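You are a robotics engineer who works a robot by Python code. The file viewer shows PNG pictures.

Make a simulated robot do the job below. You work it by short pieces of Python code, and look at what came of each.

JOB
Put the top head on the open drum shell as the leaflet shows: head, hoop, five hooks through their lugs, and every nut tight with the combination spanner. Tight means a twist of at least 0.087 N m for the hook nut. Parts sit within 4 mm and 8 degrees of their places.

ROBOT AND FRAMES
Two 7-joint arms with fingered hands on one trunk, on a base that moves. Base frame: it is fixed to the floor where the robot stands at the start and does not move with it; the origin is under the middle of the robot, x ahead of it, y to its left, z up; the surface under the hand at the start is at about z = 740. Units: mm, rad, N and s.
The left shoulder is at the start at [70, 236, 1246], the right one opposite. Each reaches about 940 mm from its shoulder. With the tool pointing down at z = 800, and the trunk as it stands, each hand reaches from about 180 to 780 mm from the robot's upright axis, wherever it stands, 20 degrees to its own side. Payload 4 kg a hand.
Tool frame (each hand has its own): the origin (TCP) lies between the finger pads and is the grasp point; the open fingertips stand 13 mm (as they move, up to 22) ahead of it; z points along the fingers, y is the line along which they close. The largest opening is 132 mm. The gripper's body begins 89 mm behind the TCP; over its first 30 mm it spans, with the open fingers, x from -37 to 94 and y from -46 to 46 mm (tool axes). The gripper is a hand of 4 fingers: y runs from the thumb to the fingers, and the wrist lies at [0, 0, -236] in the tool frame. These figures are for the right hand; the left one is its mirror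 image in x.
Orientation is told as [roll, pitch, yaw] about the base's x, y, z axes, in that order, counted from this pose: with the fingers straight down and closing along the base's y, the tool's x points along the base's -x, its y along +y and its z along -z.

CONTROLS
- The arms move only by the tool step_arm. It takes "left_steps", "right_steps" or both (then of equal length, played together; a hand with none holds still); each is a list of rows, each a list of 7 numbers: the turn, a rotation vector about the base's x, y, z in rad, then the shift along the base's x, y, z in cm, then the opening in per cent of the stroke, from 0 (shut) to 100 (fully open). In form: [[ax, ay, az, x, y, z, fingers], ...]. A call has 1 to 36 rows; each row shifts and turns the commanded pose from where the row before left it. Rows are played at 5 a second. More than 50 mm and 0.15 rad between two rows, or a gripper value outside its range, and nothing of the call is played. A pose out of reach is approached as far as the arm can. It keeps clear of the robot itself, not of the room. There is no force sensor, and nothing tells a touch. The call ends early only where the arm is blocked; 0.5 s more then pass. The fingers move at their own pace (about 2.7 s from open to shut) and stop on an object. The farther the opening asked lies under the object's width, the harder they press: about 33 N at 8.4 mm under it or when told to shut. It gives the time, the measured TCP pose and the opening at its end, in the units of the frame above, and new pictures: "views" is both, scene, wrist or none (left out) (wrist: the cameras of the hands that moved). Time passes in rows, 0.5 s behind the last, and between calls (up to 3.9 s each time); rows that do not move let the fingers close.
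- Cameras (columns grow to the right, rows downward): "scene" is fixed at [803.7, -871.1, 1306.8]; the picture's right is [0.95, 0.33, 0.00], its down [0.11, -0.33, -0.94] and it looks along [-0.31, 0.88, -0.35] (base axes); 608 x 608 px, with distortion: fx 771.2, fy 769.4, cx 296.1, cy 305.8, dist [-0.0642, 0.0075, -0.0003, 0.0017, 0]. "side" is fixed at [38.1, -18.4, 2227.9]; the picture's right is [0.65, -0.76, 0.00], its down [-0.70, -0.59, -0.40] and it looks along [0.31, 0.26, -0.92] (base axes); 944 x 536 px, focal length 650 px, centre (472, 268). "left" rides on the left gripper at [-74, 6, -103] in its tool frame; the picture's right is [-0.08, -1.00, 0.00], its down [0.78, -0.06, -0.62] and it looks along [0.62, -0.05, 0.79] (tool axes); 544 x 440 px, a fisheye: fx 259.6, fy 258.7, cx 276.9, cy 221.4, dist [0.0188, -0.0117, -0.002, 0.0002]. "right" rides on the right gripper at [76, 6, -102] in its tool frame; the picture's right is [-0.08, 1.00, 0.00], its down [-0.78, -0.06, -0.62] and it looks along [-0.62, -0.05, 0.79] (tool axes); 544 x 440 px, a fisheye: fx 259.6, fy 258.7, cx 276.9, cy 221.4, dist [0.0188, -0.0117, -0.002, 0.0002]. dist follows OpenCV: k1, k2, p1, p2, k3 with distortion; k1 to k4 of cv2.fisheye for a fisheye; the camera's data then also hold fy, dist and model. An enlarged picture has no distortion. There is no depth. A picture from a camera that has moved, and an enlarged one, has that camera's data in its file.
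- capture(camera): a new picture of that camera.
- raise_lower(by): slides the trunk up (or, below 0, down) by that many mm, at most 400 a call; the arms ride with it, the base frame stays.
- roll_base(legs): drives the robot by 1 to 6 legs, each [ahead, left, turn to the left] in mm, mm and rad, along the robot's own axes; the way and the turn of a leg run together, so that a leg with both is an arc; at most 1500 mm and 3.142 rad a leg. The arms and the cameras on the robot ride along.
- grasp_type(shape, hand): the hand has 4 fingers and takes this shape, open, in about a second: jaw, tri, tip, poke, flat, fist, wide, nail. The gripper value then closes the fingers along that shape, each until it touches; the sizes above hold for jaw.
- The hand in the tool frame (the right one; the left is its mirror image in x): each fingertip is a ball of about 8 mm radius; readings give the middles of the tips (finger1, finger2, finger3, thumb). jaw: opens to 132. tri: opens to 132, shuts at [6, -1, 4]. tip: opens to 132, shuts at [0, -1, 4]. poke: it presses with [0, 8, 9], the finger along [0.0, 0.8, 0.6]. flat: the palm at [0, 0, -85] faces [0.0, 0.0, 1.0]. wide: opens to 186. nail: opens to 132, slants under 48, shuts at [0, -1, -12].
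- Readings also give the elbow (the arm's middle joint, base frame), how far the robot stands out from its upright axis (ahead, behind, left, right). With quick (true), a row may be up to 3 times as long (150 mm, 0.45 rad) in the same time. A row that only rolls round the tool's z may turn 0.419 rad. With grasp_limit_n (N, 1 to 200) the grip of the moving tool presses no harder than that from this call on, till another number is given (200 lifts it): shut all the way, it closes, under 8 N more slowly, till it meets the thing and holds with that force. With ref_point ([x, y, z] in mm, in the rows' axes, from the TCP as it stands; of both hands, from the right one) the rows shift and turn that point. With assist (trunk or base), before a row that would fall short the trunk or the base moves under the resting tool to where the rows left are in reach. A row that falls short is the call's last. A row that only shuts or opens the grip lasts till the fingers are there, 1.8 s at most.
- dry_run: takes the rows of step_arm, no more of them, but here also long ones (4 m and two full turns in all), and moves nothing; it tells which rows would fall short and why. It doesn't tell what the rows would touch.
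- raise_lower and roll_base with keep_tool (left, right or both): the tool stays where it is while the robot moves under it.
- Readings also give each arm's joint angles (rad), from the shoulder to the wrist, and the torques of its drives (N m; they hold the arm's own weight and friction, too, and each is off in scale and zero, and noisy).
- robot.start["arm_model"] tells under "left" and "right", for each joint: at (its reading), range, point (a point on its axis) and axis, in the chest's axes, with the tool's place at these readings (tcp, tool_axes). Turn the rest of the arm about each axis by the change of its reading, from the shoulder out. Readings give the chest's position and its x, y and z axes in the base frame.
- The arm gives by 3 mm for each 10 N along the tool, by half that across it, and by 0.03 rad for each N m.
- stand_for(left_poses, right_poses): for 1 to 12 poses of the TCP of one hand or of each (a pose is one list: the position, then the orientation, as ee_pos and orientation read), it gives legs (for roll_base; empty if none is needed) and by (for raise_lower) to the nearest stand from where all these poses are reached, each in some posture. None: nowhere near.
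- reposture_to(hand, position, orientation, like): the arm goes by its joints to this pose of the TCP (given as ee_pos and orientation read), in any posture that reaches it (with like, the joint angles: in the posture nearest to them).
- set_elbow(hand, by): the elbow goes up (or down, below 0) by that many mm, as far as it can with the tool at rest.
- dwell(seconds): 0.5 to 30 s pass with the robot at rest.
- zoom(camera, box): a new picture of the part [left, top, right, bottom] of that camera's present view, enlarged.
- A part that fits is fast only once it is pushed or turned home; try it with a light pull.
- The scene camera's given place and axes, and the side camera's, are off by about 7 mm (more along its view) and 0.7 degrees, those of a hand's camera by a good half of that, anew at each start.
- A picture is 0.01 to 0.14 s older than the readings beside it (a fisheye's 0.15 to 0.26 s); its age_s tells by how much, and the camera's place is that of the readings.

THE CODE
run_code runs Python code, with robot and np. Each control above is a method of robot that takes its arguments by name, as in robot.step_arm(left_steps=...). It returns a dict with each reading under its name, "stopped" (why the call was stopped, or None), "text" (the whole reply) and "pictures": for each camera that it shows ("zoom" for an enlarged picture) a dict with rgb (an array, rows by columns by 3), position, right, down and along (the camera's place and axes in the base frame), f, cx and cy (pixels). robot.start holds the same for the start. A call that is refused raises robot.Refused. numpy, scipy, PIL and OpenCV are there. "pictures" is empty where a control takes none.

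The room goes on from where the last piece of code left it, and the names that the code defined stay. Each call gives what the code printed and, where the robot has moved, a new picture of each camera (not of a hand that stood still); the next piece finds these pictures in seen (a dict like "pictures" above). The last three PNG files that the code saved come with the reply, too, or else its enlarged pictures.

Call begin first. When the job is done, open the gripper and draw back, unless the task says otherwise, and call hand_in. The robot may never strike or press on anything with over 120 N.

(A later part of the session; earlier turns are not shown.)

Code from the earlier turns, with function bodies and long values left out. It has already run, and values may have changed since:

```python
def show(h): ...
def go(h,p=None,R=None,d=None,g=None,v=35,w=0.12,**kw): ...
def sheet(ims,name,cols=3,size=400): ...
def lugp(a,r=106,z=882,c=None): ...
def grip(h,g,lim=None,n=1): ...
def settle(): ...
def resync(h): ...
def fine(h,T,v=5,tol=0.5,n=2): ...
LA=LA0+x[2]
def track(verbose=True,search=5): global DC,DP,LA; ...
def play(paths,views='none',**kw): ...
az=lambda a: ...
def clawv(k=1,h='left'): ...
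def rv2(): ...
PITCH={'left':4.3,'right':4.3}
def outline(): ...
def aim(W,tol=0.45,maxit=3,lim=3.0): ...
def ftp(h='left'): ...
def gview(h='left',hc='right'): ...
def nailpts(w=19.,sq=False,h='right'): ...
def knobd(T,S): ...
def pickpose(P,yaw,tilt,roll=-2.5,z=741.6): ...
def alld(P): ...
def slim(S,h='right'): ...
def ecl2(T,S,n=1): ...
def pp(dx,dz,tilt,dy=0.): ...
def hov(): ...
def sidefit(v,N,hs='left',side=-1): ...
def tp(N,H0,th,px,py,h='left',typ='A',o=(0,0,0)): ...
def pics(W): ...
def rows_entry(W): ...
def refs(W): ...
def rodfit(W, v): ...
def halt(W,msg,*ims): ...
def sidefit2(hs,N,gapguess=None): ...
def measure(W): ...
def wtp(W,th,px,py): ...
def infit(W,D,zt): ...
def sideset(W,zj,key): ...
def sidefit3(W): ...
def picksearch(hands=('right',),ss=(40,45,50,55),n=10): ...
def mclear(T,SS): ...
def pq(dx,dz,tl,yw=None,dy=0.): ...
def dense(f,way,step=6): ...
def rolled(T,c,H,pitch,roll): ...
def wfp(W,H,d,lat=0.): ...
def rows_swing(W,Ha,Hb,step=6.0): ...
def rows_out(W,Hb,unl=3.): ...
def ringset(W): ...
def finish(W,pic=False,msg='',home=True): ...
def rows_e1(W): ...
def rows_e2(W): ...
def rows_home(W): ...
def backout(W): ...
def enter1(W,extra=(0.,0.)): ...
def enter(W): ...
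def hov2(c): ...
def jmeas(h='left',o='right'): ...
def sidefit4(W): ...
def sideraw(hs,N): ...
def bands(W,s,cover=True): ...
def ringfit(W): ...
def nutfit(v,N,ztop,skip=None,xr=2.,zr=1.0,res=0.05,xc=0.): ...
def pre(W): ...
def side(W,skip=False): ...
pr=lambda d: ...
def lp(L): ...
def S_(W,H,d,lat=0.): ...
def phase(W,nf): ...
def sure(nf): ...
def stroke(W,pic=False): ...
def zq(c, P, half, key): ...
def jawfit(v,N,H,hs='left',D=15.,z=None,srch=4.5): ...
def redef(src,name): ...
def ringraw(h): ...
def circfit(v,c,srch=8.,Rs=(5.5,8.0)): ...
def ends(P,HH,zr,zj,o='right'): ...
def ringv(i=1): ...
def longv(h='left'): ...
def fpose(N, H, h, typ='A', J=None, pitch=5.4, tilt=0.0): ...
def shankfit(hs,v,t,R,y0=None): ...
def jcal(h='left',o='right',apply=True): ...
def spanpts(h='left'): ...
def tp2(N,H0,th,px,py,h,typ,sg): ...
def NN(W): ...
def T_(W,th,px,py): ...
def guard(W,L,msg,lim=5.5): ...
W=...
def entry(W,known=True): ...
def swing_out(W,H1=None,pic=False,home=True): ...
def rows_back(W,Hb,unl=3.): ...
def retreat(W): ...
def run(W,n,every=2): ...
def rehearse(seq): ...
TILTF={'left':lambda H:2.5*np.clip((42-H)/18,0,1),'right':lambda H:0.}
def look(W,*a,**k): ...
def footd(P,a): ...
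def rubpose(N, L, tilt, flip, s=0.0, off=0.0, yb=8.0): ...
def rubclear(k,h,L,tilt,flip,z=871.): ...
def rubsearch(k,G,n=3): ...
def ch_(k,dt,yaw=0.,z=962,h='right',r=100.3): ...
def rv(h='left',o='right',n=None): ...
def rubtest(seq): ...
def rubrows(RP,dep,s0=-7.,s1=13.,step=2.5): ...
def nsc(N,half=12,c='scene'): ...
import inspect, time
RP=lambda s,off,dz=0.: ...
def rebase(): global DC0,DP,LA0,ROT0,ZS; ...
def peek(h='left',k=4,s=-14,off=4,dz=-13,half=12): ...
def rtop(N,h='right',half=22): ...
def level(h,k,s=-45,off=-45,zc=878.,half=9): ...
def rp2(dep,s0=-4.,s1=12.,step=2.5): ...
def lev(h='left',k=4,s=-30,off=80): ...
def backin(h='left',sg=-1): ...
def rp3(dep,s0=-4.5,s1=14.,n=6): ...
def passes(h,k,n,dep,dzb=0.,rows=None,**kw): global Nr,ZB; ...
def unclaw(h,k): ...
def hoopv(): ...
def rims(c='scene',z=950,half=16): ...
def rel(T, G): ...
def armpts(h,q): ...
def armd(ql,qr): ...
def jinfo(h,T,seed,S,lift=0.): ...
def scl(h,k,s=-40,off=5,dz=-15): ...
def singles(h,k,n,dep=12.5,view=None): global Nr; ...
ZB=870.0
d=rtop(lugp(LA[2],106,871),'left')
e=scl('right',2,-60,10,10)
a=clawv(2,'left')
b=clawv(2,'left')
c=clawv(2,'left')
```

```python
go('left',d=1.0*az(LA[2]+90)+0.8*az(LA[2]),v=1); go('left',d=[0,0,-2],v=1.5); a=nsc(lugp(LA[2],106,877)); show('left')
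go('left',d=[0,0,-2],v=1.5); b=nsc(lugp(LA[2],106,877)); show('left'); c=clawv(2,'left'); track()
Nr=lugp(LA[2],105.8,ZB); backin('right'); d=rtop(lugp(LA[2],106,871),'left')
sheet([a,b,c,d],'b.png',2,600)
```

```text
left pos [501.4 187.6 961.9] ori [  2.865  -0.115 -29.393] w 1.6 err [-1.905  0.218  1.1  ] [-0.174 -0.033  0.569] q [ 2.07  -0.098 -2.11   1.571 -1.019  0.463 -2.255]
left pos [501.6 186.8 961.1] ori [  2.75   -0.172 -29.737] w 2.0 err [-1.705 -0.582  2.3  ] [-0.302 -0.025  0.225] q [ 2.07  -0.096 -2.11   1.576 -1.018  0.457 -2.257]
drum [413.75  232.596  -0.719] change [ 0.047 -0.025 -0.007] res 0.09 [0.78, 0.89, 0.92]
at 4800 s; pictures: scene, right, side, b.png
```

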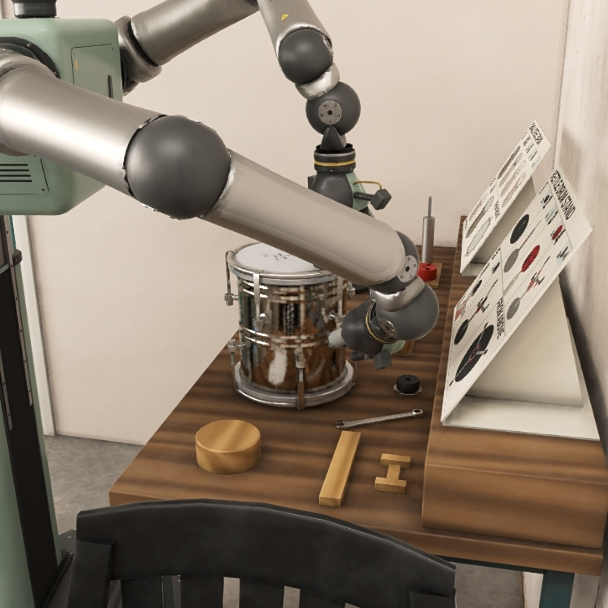

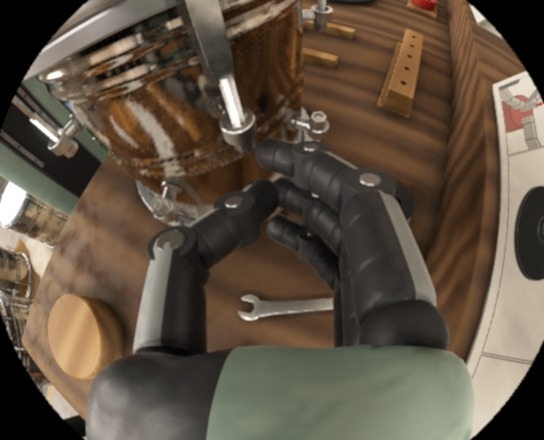

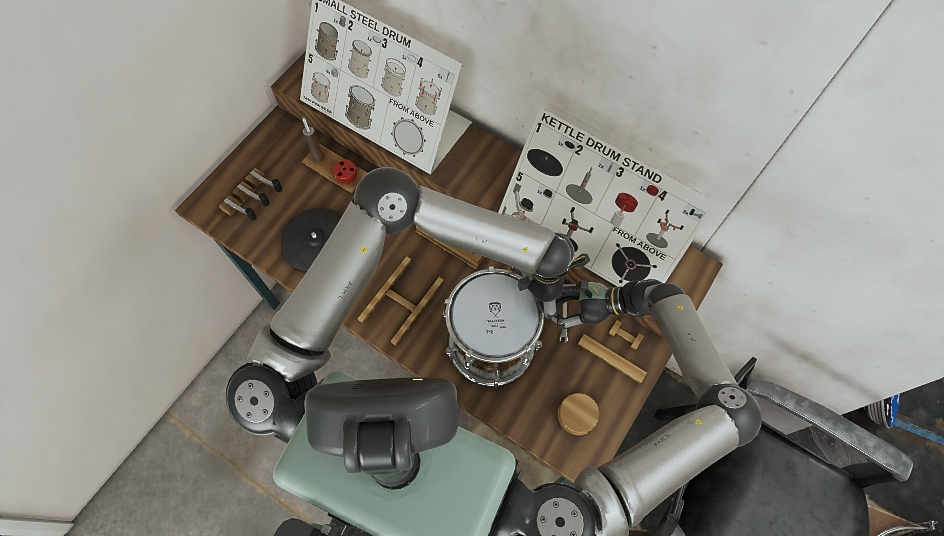

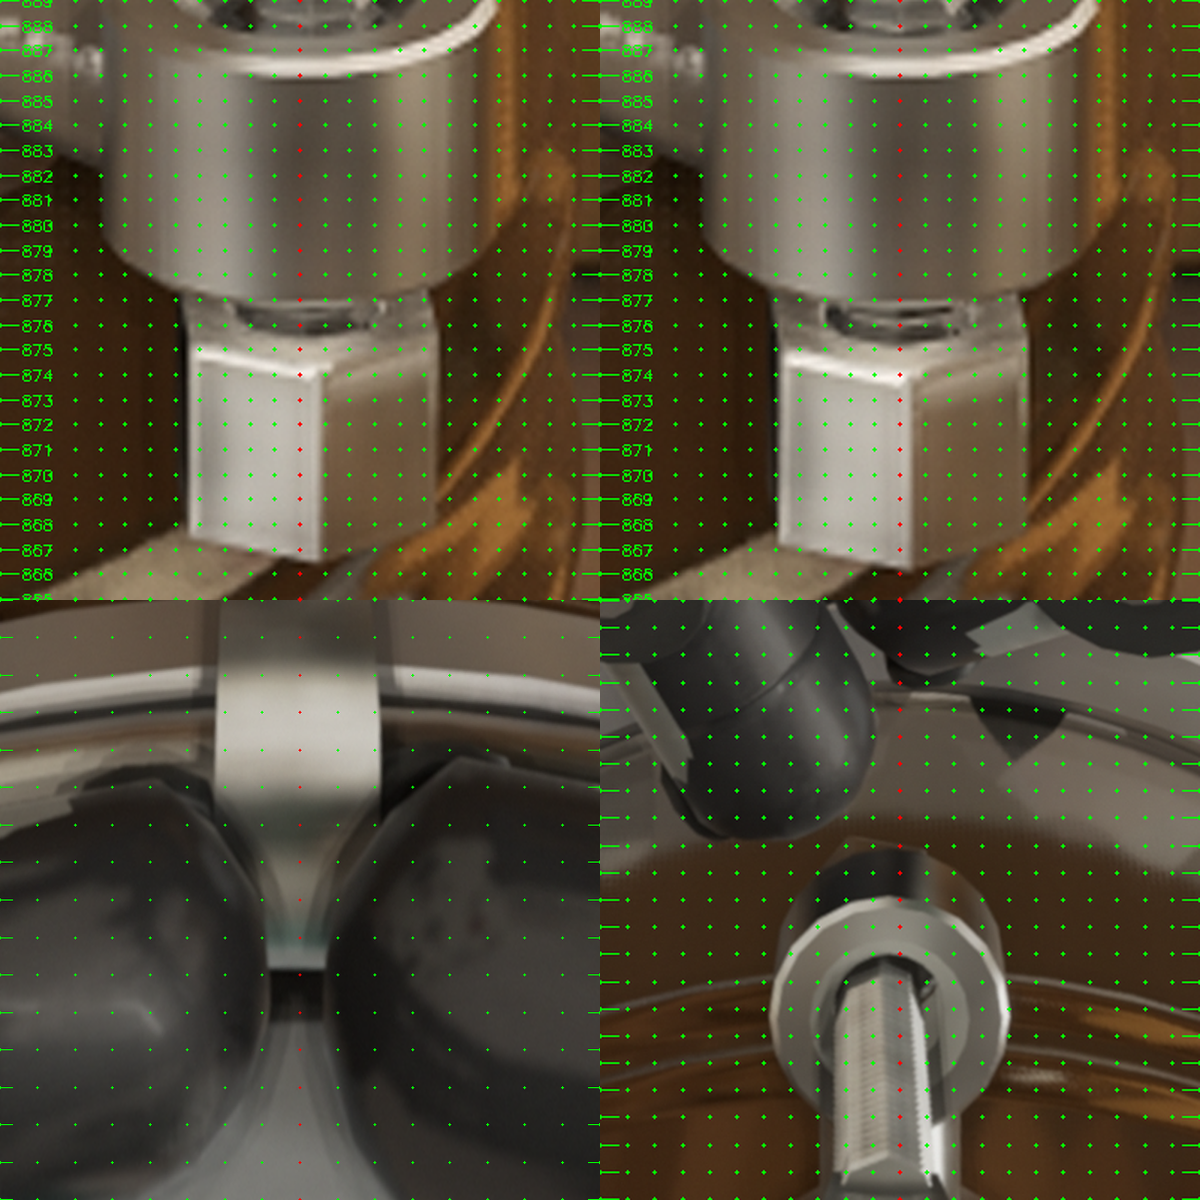

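```python
ZB=870.3; Nr=lugp(LA[2],105.8,ZB)
for i in range(3):
    play({'right':rp3(11.5,s0=-3.5)}); d=track(); Nr=lugp(LA[2],105.8,ZB); resync('right')
    if np.hypot(d[0],d[1])>0.6: break
e=scl('right',2,-60,10,10); sheet([b,e,clawv(2,'left')],'b.png',2,600)
```

```text
drum [413.778 232.555  -0.723] change [ 0.029 -0.04  -0.004] res 0.1 [0.79, 0.91, 0.88]
drum [413.784 232.548  -0.728] change [ 0.006 -0.007 -0.005] res 0.11 [0.79, 0.91, 0.89]
drum [413.774 232.539  -0.734] change [-0.01  -0.01  -0.005] res 0.12 [0.79, 0.91, 0.89]
at 4822 s; pictures: scene, right, side, b.png
```

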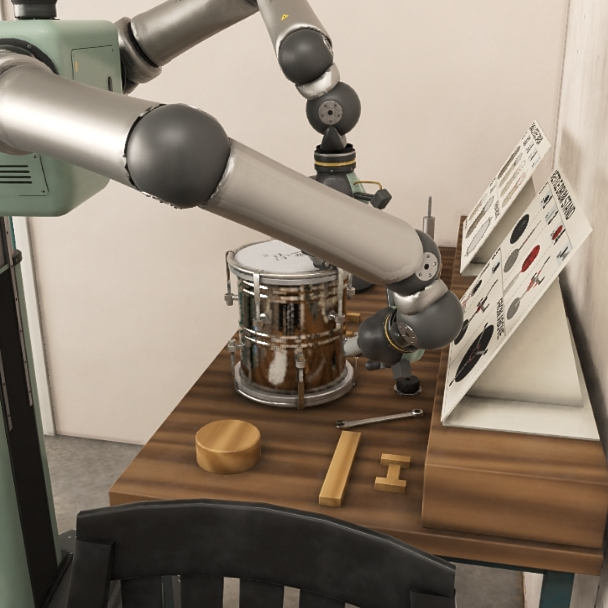

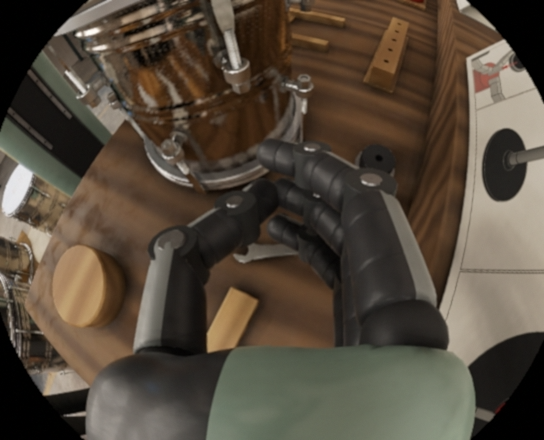

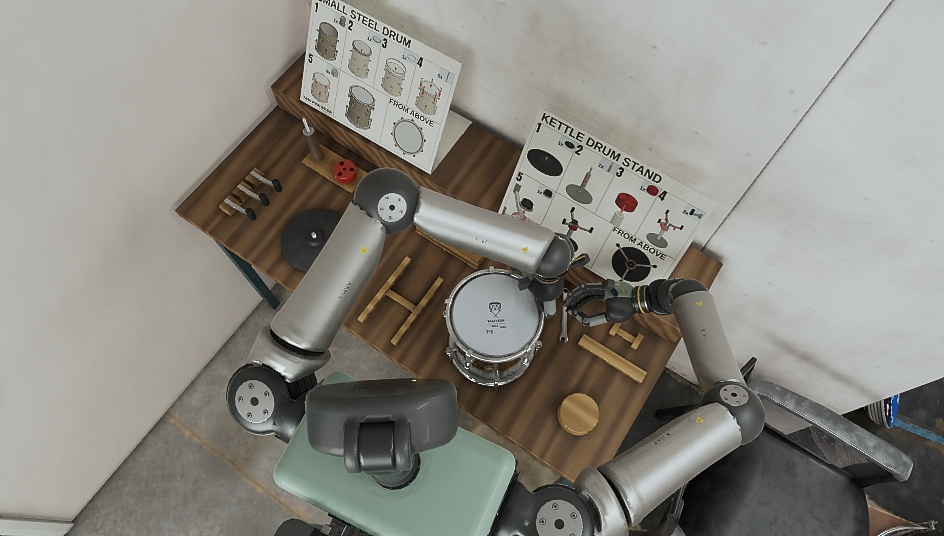

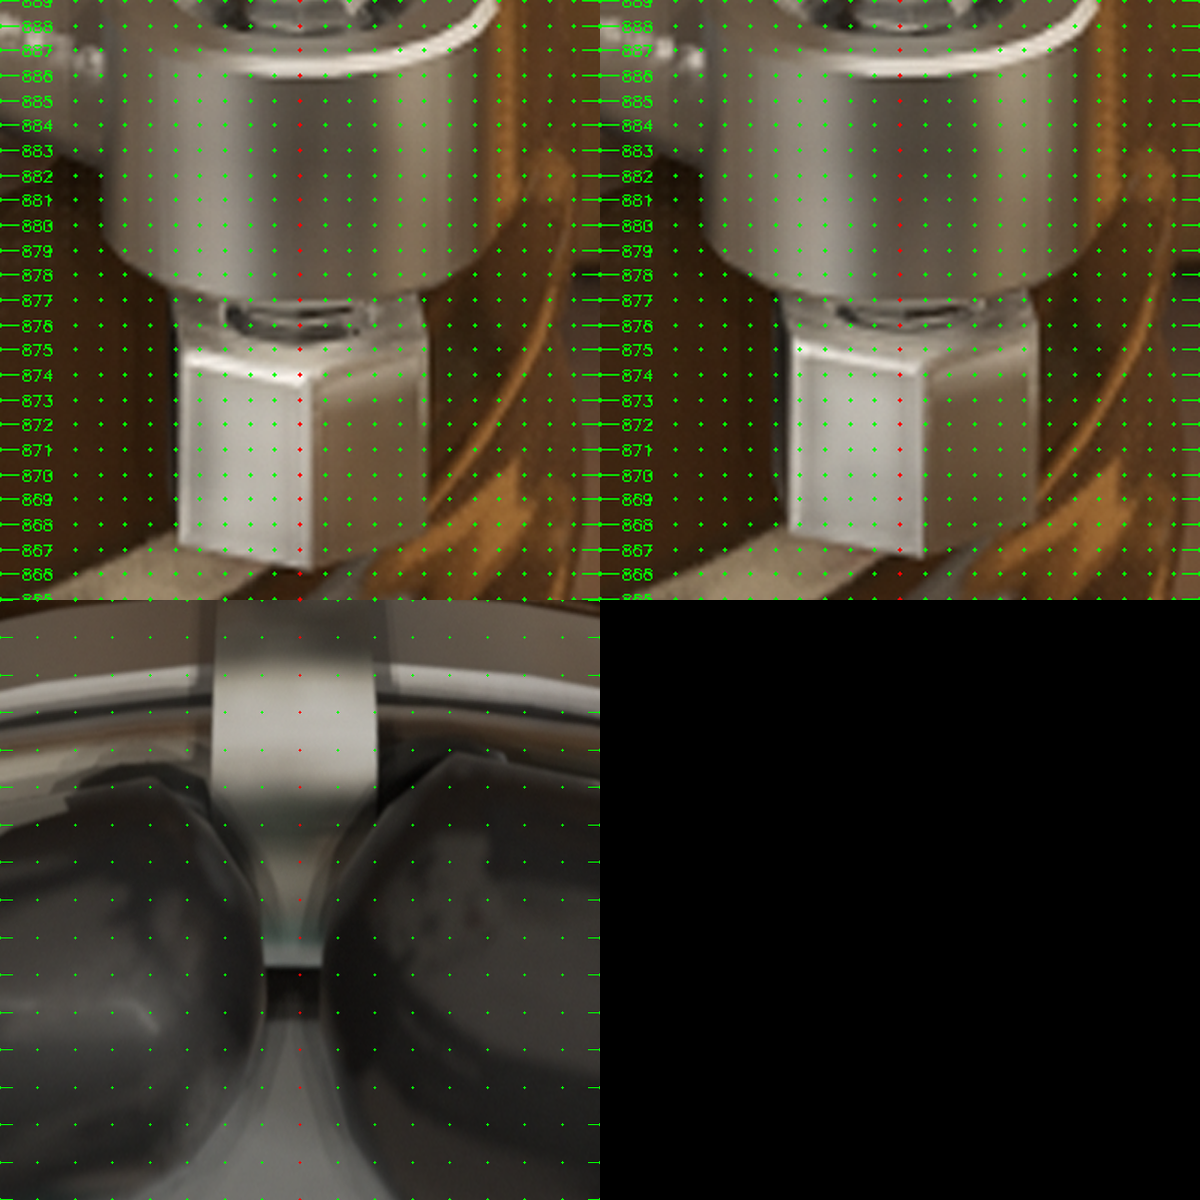

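```python
ZB=870.8; Nr=lugp(LA[2],105.8,ZB); backin('right')
passes('right',2,5,11.5,0.3,s0=-3.5)
e2=scl('right',2,-60,10,10); sheet([e,e2,clawv(2,'left')],'b.png',2,600); print(ZB)
```

```text
drum [413.787 232.499  -0.746] change [ 0.012 -0.04  -0.013] res 0.12 [0.79, 0.9, 0.9]
drum [413.754 232.462  -0.768] change [-0.033 -0.037 -0.022] res 0.1 [0.79, 0.91, 0.92]
drum [413.704 232.453  -0.79 ] change [-0.049 -0.009 -0.022] res 0.1 [0.77, 0.89, 0.92]
drum [413.659 232.452  -0.806] change [-0.045 -0.002 -0.016] res 0.09 [0.76, 0.89, 0.91]
drum [413.586 232.419  -0.845] change [-0.073 -0.032 -0.039] res 0.07 [0.77, 0.9, 0.91]
872.2999999999997
at 4883 s; pictures: scene, side, b.png
```

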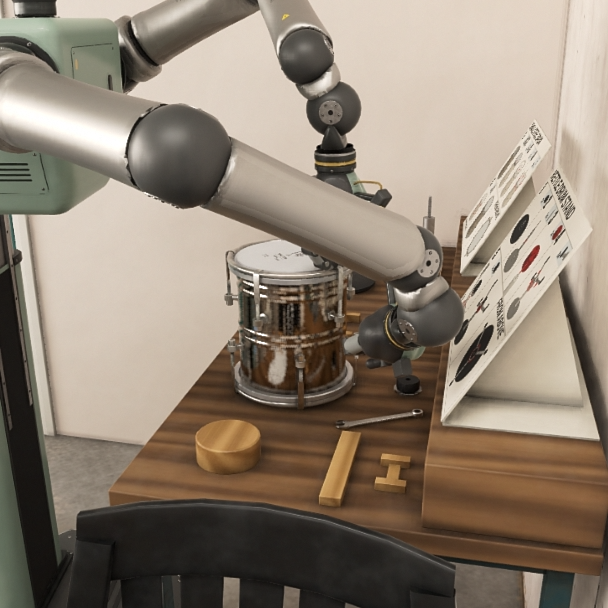

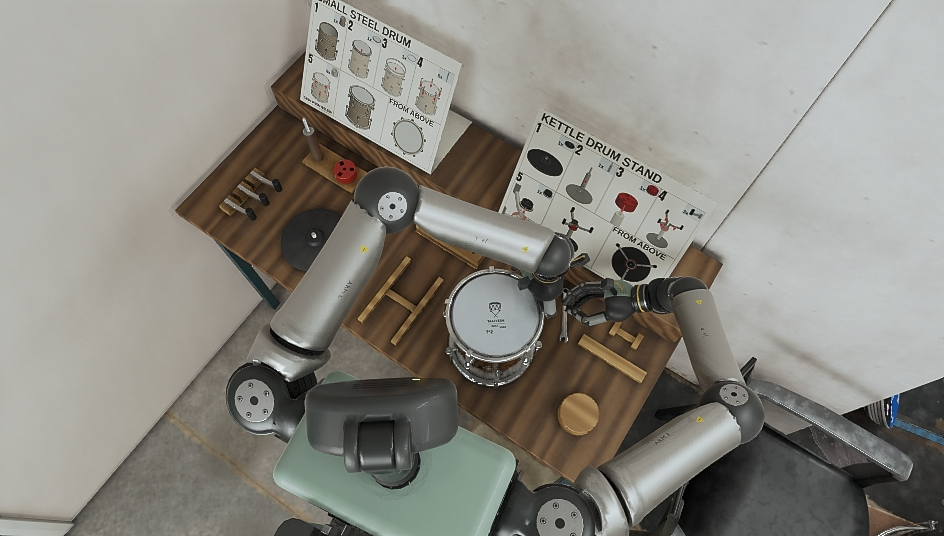

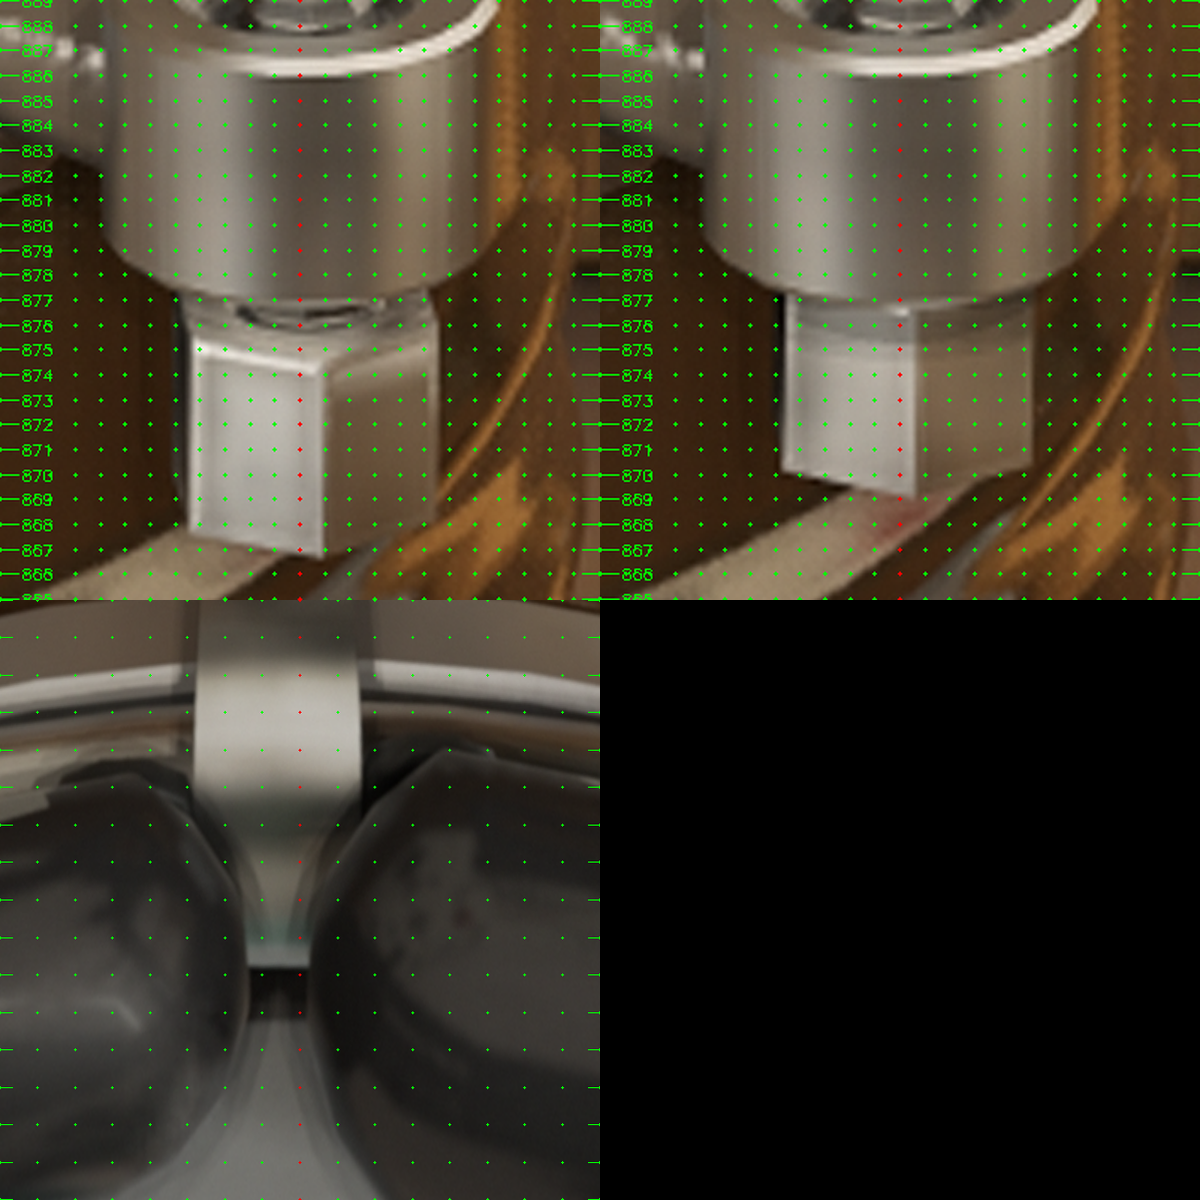

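```python
go('left',d=-0.8*az(LA[2]+90),v=1)
Nr=lugp(LA[2],105.8,ZB); backin('right')
for i in range(5):
    play({'right':rp3(11.5,s0=-3.5)}); d=track(); Nr=lugp(LA[2],105.8,ZB); resync('right')
    if np.hypot(d[0],d[1])>0.4: break
e3=scl('right',2,-60,10,10); sheet([e2,e3,clawv(2,'left')],'b.png',2,600)
```

```text
drum [413.589 232.378  -0.868] change [ 0.003 -0.041 -0.023] res 0.09 [0.76, 0.89, 0.91]
drum [413.548 232.373  -0.876] change [-0.041 -0.005 -0.008] res 0.09 [0.77, 0.9, 0.92]
drum [413.48  232.357  -0.883] change [-0.068 -0.016 -0.007] res 0.07 [0.77, 0.9, 0.91]
drum [413.213 232.138  -1.096] change [-0.267 -0.219 -0.214] res 0.07 [0.75, 0.89, 0.9]
drum [412.877 231.923  -1.343] change [-0.336 -0.215 -0.247] res 0.07 [0.73, 0.88, 0.89]
at 4921 s; pictures: scene, right, side, b.png
```

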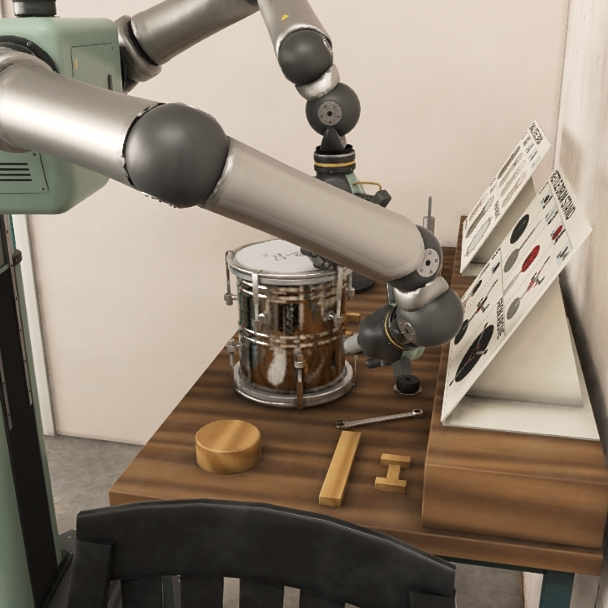

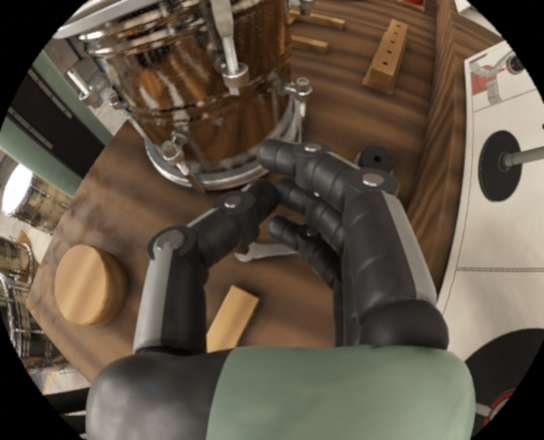

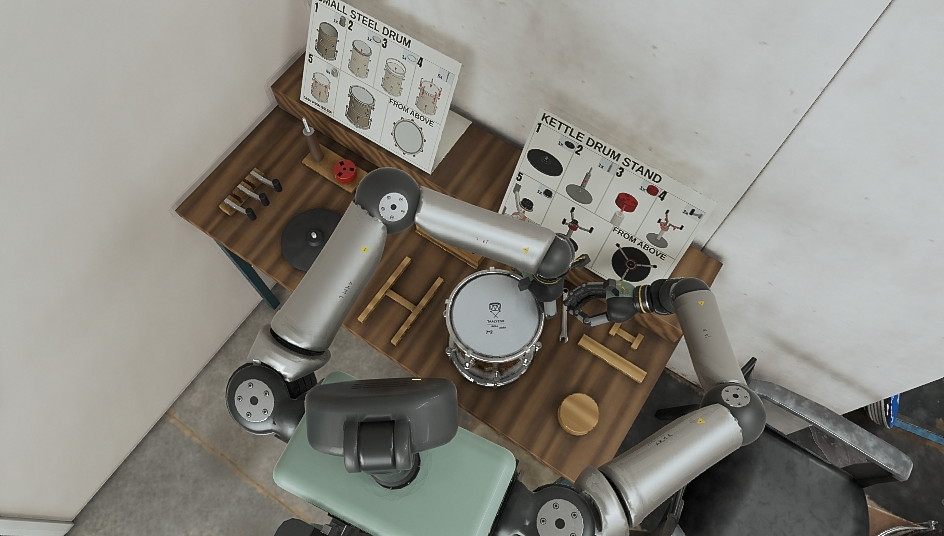

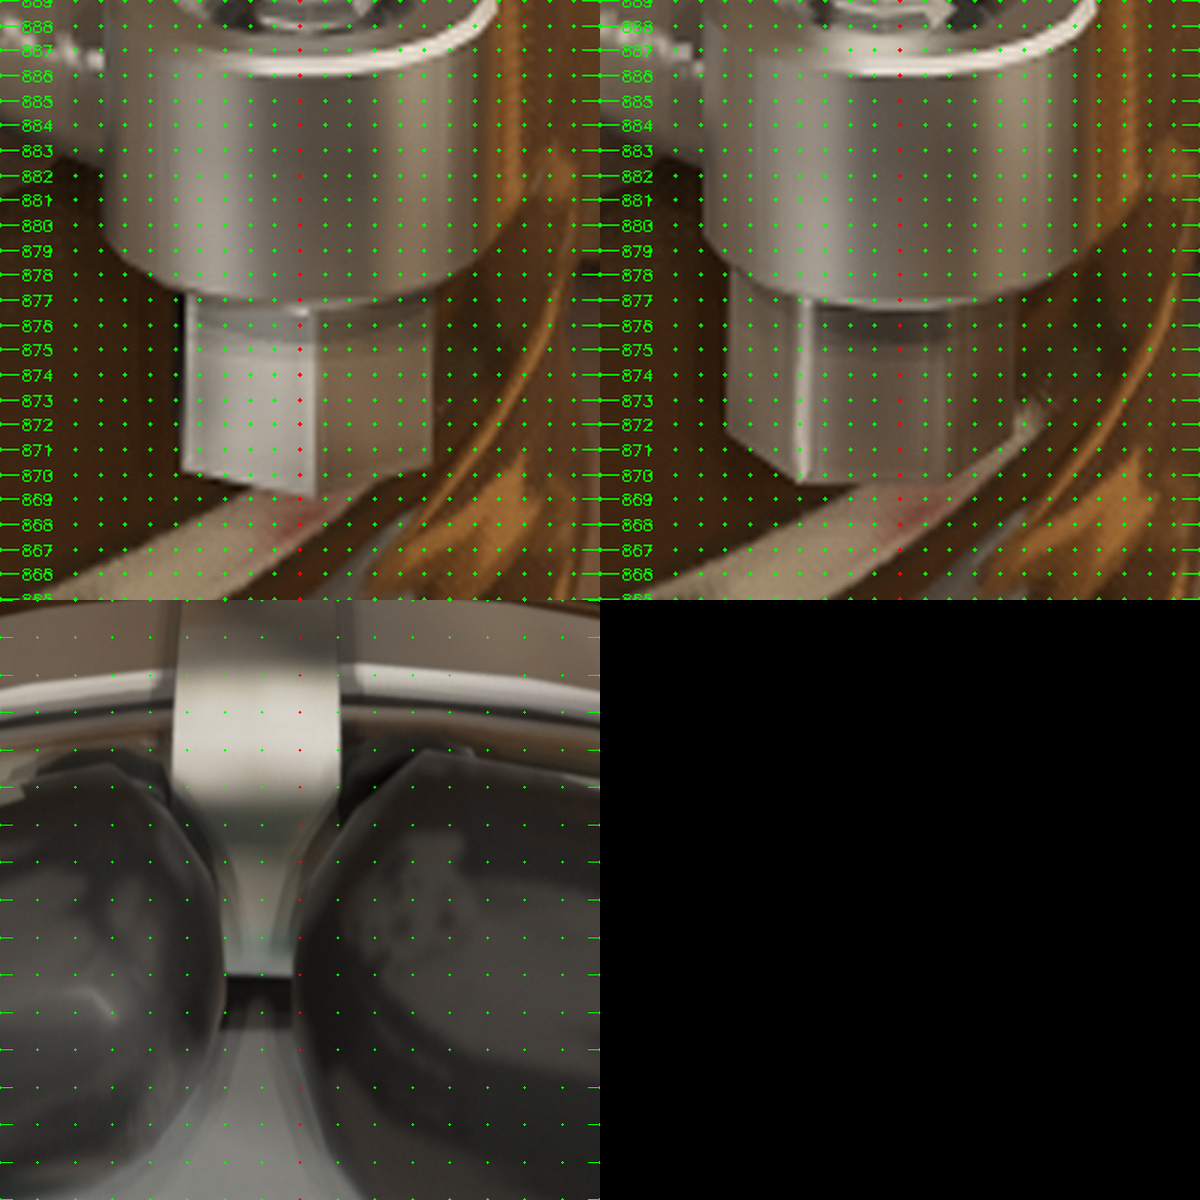

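```python
go('left',d=[0,0,2.0],v=2); go('left',d=-1.8*az(LA[2]+90),v=0.8); a=clawv(2,'left')
go('left',d=[0,0,-1.0],v=2); b=unclaw('left',2)
go('left',*ch_(2,0,0,z=1040,h='left'),v=30); go('left',d=[-40,130,20],v=35); resync('left'); track(); rebase()
sheet([a,b,hoopv(),nsc(lugp(LA[2],106,877))],'b.png',2,600)
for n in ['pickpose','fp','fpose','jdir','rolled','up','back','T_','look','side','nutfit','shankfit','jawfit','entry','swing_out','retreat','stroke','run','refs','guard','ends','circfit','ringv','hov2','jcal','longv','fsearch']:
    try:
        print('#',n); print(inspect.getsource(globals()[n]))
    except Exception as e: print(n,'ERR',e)
```

```text
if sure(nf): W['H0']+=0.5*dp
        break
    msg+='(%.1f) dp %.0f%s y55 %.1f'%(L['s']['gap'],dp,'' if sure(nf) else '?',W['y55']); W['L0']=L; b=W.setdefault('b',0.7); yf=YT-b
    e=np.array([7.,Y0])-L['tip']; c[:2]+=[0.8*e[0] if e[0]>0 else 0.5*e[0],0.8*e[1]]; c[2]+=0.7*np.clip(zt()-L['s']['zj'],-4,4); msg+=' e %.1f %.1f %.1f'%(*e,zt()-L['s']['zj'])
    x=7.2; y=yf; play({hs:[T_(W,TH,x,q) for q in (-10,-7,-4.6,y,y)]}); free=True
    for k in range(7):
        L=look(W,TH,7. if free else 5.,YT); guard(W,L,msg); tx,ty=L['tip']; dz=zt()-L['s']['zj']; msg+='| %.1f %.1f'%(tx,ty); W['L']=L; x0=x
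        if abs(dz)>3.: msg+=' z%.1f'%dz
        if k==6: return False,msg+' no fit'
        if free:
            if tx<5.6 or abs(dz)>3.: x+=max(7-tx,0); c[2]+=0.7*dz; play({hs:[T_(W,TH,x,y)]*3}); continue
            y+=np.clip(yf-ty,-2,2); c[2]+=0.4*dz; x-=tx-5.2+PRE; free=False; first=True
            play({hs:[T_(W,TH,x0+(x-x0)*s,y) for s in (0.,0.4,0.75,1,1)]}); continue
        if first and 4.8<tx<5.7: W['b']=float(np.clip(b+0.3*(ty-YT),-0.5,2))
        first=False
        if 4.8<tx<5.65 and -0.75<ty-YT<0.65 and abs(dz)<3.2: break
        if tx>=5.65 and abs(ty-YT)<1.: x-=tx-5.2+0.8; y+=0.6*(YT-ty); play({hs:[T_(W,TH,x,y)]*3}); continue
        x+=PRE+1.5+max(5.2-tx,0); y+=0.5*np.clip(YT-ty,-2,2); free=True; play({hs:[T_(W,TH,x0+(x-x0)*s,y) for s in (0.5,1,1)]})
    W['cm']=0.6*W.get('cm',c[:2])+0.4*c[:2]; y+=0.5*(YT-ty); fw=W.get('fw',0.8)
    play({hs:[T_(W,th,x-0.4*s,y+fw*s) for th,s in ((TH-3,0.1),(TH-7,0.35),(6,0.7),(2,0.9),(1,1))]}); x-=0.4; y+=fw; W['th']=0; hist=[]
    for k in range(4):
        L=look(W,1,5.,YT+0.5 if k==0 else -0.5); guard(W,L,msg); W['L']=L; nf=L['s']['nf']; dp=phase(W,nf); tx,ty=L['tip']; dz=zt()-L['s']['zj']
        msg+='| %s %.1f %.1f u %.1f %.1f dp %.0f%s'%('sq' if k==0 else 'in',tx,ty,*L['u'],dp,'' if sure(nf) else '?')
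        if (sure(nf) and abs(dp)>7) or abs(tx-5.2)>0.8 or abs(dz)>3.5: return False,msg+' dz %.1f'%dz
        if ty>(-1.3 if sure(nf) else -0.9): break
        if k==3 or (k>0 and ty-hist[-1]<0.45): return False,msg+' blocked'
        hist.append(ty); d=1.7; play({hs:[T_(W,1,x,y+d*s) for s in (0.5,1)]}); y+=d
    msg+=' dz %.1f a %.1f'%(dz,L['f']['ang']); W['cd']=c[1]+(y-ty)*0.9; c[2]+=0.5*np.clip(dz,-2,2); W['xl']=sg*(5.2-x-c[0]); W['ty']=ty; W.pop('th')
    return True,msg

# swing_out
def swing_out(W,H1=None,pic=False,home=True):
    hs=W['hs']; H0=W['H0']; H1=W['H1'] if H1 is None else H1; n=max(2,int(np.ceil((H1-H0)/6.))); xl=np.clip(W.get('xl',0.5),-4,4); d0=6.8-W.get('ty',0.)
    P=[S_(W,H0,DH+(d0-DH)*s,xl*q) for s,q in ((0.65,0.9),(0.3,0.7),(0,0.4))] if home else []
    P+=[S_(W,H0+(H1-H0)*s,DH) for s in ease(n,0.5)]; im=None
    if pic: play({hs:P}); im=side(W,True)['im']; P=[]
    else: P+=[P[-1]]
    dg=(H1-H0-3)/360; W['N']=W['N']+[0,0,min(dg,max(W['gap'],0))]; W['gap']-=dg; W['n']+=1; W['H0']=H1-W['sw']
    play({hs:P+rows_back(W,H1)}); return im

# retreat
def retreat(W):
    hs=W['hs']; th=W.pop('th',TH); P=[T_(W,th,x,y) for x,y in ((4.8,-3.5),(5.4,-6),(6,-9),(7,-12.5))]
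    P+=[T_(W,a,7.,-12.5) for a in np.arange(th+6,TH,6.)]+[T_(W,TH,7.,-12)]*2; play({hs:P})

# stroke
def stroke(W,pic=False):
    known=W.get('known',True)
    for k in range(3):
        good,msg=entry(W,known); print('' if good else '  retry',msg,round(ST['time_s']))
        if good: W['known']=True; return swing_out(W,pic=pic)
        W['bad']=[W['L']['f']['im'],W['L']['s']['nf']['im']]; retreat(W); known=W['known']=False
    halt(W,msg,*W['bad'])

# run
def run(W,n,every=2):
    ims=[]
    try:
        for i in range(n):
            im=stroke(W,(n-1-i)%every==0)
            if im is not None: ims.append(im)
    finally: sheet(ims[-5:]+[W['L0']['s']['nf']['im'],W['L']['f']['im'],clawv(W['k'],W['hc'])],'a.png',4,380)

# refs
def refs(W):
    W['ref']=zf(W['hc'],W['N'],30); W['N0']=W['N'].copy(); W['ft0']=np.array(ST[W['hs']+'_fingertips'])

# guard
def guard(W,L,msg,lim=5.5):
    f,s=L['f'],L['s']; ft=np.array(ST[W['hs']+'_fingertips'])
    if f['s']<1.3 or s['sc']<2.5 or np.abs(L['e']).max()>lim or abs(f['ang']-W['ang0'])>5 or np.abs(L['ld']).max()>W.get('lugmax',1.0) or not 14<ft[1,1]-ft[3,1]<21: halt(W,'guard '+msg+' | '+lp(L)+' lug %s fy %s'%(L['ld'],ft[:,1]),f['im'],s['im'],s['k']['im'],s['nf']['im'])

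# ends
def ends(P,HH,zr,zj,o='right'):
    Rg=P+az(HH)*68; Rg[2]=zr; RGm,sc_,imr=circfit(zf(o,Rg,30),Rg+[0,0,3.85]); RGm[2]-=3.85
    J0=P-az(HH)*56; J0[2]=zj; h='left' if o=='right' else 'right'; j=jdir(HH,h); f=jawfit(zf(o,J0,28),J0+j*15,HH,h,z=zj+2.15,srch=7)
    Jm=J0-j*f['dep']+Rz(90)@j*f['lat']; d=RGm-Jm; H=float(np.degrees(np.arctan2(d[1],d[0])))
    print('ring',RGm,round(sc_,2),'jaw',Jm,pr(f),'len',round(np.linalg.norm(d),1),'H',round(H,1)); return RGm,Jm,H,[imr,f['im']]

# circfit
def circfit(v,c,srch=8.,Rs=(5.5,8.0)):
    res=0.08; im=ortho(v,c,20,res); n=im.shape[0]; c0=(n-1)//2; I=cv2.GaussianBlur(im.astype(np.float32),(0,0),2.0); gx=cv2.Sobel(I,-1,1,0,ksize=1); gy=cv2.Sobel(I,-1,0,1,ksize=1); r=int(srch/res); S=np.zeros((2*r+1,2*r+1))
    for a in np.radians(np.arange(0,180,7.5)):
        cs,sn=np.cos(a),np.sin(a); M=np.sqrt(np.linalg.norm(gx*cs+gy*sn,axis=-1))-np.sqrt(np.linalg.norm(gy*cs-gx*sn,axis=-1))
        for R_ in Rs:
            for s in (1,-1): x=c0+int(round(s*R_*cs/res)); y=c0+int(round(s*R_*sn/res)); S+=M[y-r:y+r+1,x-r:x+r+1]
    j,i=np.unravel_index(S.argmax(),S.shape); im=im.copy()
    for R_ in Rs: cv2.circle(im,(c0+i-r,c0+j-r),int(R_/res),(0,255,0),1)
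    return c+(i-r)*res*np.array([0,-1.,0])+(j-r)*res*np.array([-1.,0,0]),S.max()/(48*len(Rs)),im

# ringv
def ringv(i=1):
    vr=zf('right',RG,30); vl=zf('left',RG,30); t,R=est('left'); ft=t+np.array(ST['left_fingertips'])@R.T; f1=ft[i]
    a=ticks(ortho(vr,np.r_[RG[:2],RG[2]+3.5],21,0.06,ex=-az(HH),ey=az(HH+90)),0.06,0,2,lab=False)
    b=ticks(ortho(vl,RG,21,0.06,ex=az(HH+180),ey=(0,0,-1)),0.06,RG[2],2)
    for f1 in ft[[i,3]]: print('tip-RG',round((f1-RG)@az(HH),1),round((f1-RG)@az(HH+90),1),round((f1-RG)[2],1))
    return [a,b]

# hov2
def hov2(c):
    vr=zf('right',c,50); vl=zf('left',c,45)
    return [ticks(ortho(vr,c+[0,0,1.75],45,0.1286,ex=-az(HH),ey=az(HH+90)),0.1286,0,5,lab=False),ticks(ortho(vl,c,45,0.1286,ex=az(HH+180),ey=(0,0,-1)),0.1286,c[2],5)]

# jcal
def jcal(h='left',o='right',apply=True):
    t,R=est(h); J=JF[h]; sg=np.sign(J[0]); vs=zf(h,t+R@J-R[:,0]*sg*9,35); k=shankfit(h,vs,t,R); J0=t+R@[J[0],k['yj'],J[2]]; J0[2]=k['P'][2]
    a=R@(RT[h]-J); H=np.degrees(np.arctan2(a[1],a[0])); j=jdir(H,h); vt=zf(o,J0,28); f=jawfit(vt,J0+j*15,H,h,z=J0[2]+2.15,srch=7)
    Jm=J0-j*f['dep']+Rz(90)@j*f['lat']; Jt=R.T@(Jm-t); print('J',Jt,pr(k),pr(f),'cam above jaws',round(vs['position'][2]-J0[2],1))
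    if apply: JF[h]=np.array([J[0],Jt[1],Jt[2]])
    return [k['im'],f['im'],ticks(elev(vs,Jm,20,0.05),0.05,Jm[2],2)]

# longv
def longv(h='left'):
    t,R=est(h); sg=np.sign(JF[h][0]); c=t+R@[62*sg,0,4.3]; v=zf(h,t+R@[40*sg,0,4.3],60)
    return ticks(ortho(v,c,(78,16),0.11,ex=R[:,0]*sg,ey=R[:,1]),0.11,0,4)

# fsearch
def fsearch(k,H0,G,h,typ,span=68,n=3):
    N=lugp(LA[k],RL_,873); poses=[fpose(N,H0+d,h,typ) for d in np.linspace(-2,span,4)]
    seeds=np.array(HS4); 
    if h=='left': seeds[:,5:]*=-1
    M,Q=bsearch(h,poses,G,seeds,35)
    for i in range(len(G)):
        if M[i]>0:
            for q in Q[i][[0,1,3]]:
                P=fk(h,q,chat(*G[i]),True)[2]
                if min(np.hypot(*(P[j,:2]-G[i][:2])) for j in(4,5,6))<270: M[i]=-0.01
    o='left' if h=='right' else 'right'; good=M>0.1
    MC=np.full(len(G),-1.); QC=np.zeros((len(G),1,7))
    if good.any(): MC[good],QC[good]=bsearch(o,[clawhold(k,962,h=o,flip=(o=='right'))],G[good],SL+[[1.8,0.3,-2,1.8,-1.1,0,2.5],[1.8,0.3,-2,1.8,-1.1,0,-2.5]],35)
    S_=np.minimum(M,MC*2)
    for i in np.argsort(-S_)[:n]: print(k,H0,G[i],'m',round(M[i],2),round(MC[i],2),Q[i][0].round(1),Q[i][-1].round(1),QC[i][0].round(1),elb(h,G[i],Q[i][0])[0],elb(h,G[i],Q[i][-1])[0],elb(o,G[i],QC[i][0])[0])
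at 4946 s; pictures: scene, left, side, b.png
```

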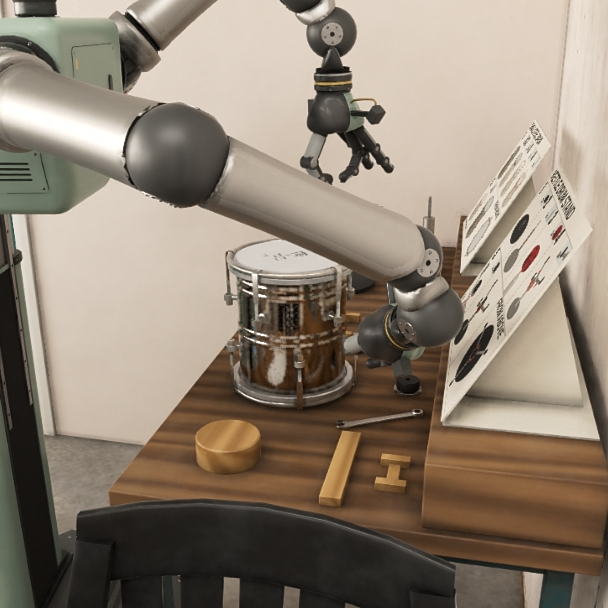

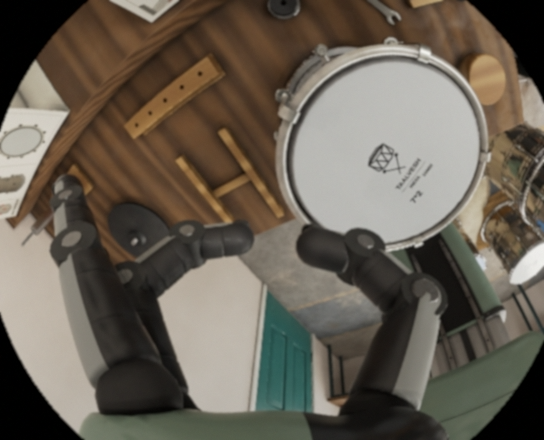

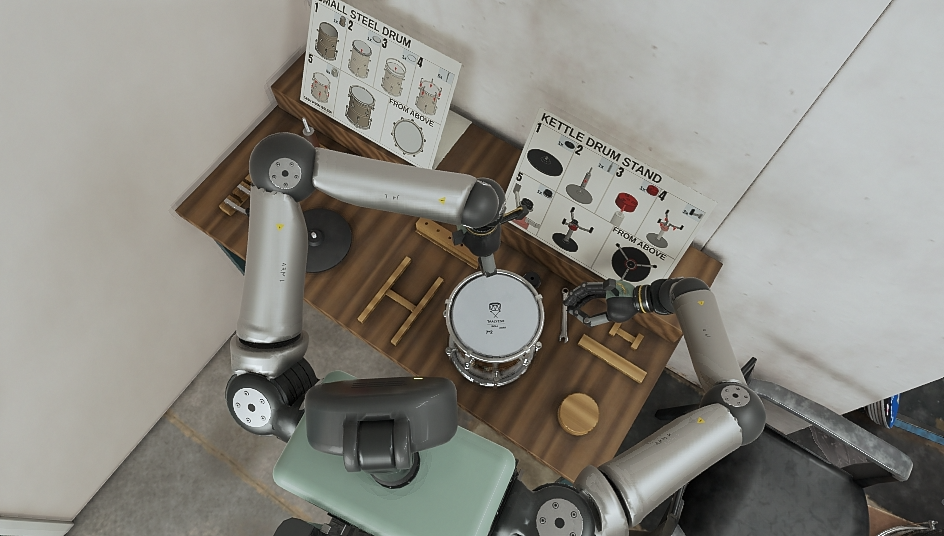

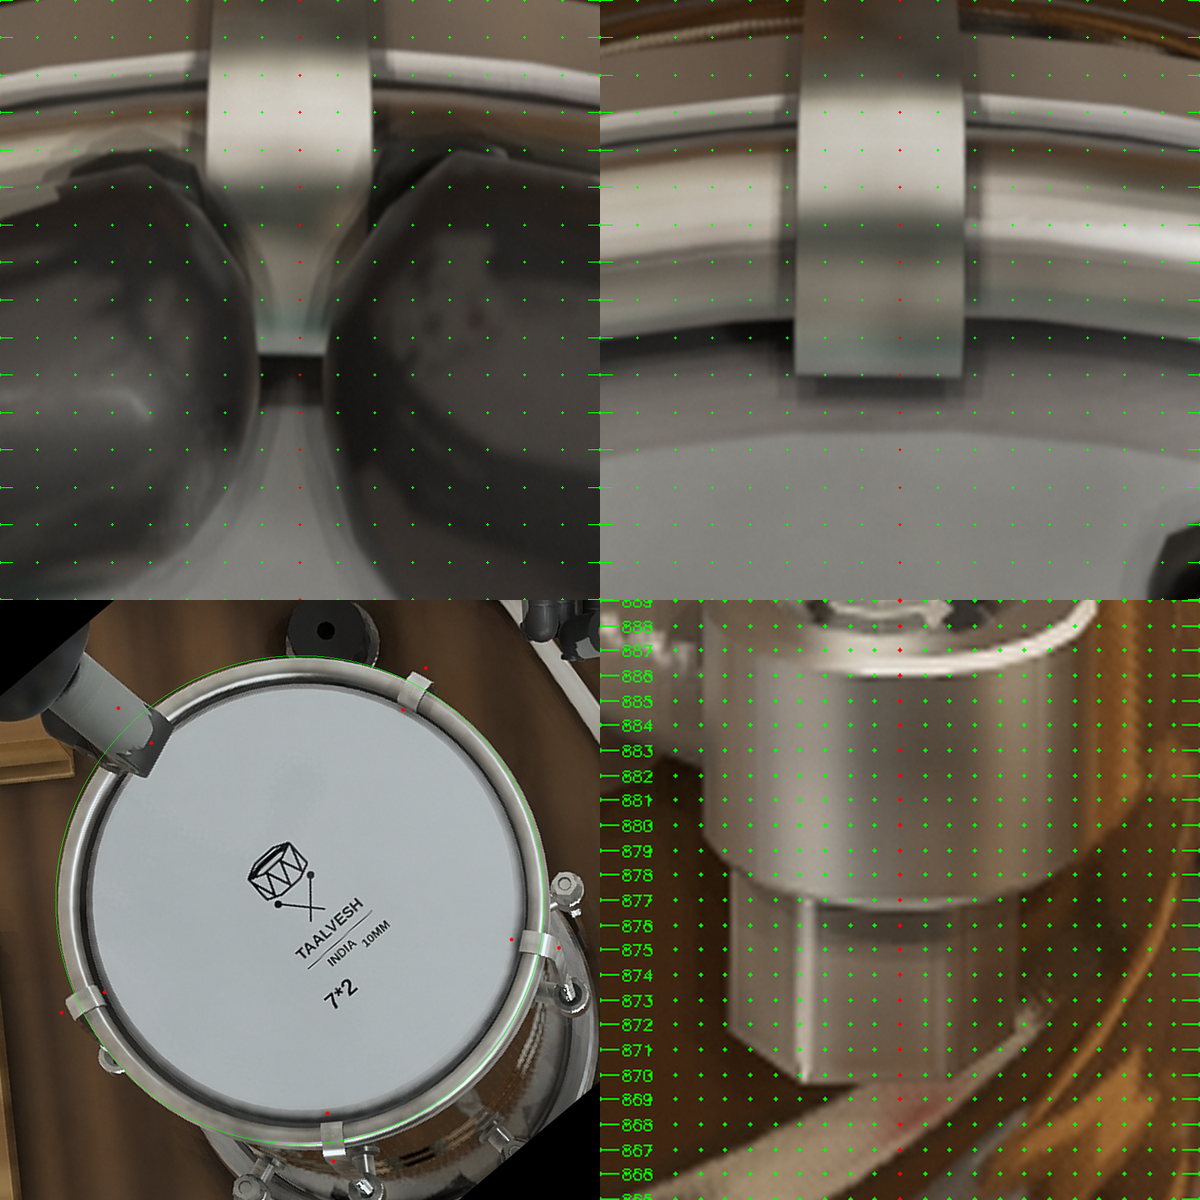

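```python
import linecache
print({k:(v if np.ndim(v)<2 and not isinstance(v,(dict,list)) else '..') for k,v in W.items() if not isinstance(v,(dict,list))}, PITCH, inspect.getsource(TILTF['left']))
```

```text
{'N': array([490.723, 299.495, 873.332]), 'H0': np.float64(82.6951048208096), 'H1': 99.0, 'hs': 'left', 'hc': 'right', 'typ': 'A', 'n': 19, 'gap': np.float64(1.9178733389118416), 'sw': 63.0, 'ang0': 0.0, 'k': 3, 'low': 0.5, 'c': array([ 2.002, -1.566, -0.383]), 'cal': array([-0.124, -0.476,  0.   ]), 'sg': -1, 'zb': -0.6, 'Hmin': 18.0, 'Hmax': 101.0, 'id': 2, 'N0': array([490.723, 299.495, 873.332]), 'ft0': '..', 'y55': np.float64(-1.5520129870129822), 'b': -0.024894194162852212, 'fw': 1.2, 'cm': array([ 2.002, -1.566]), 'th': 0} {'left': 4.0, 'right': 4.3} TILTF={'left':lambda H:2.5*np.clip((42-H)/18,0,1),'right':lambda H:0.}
at 4946 s; pictures: none, as the robot has not moved
```

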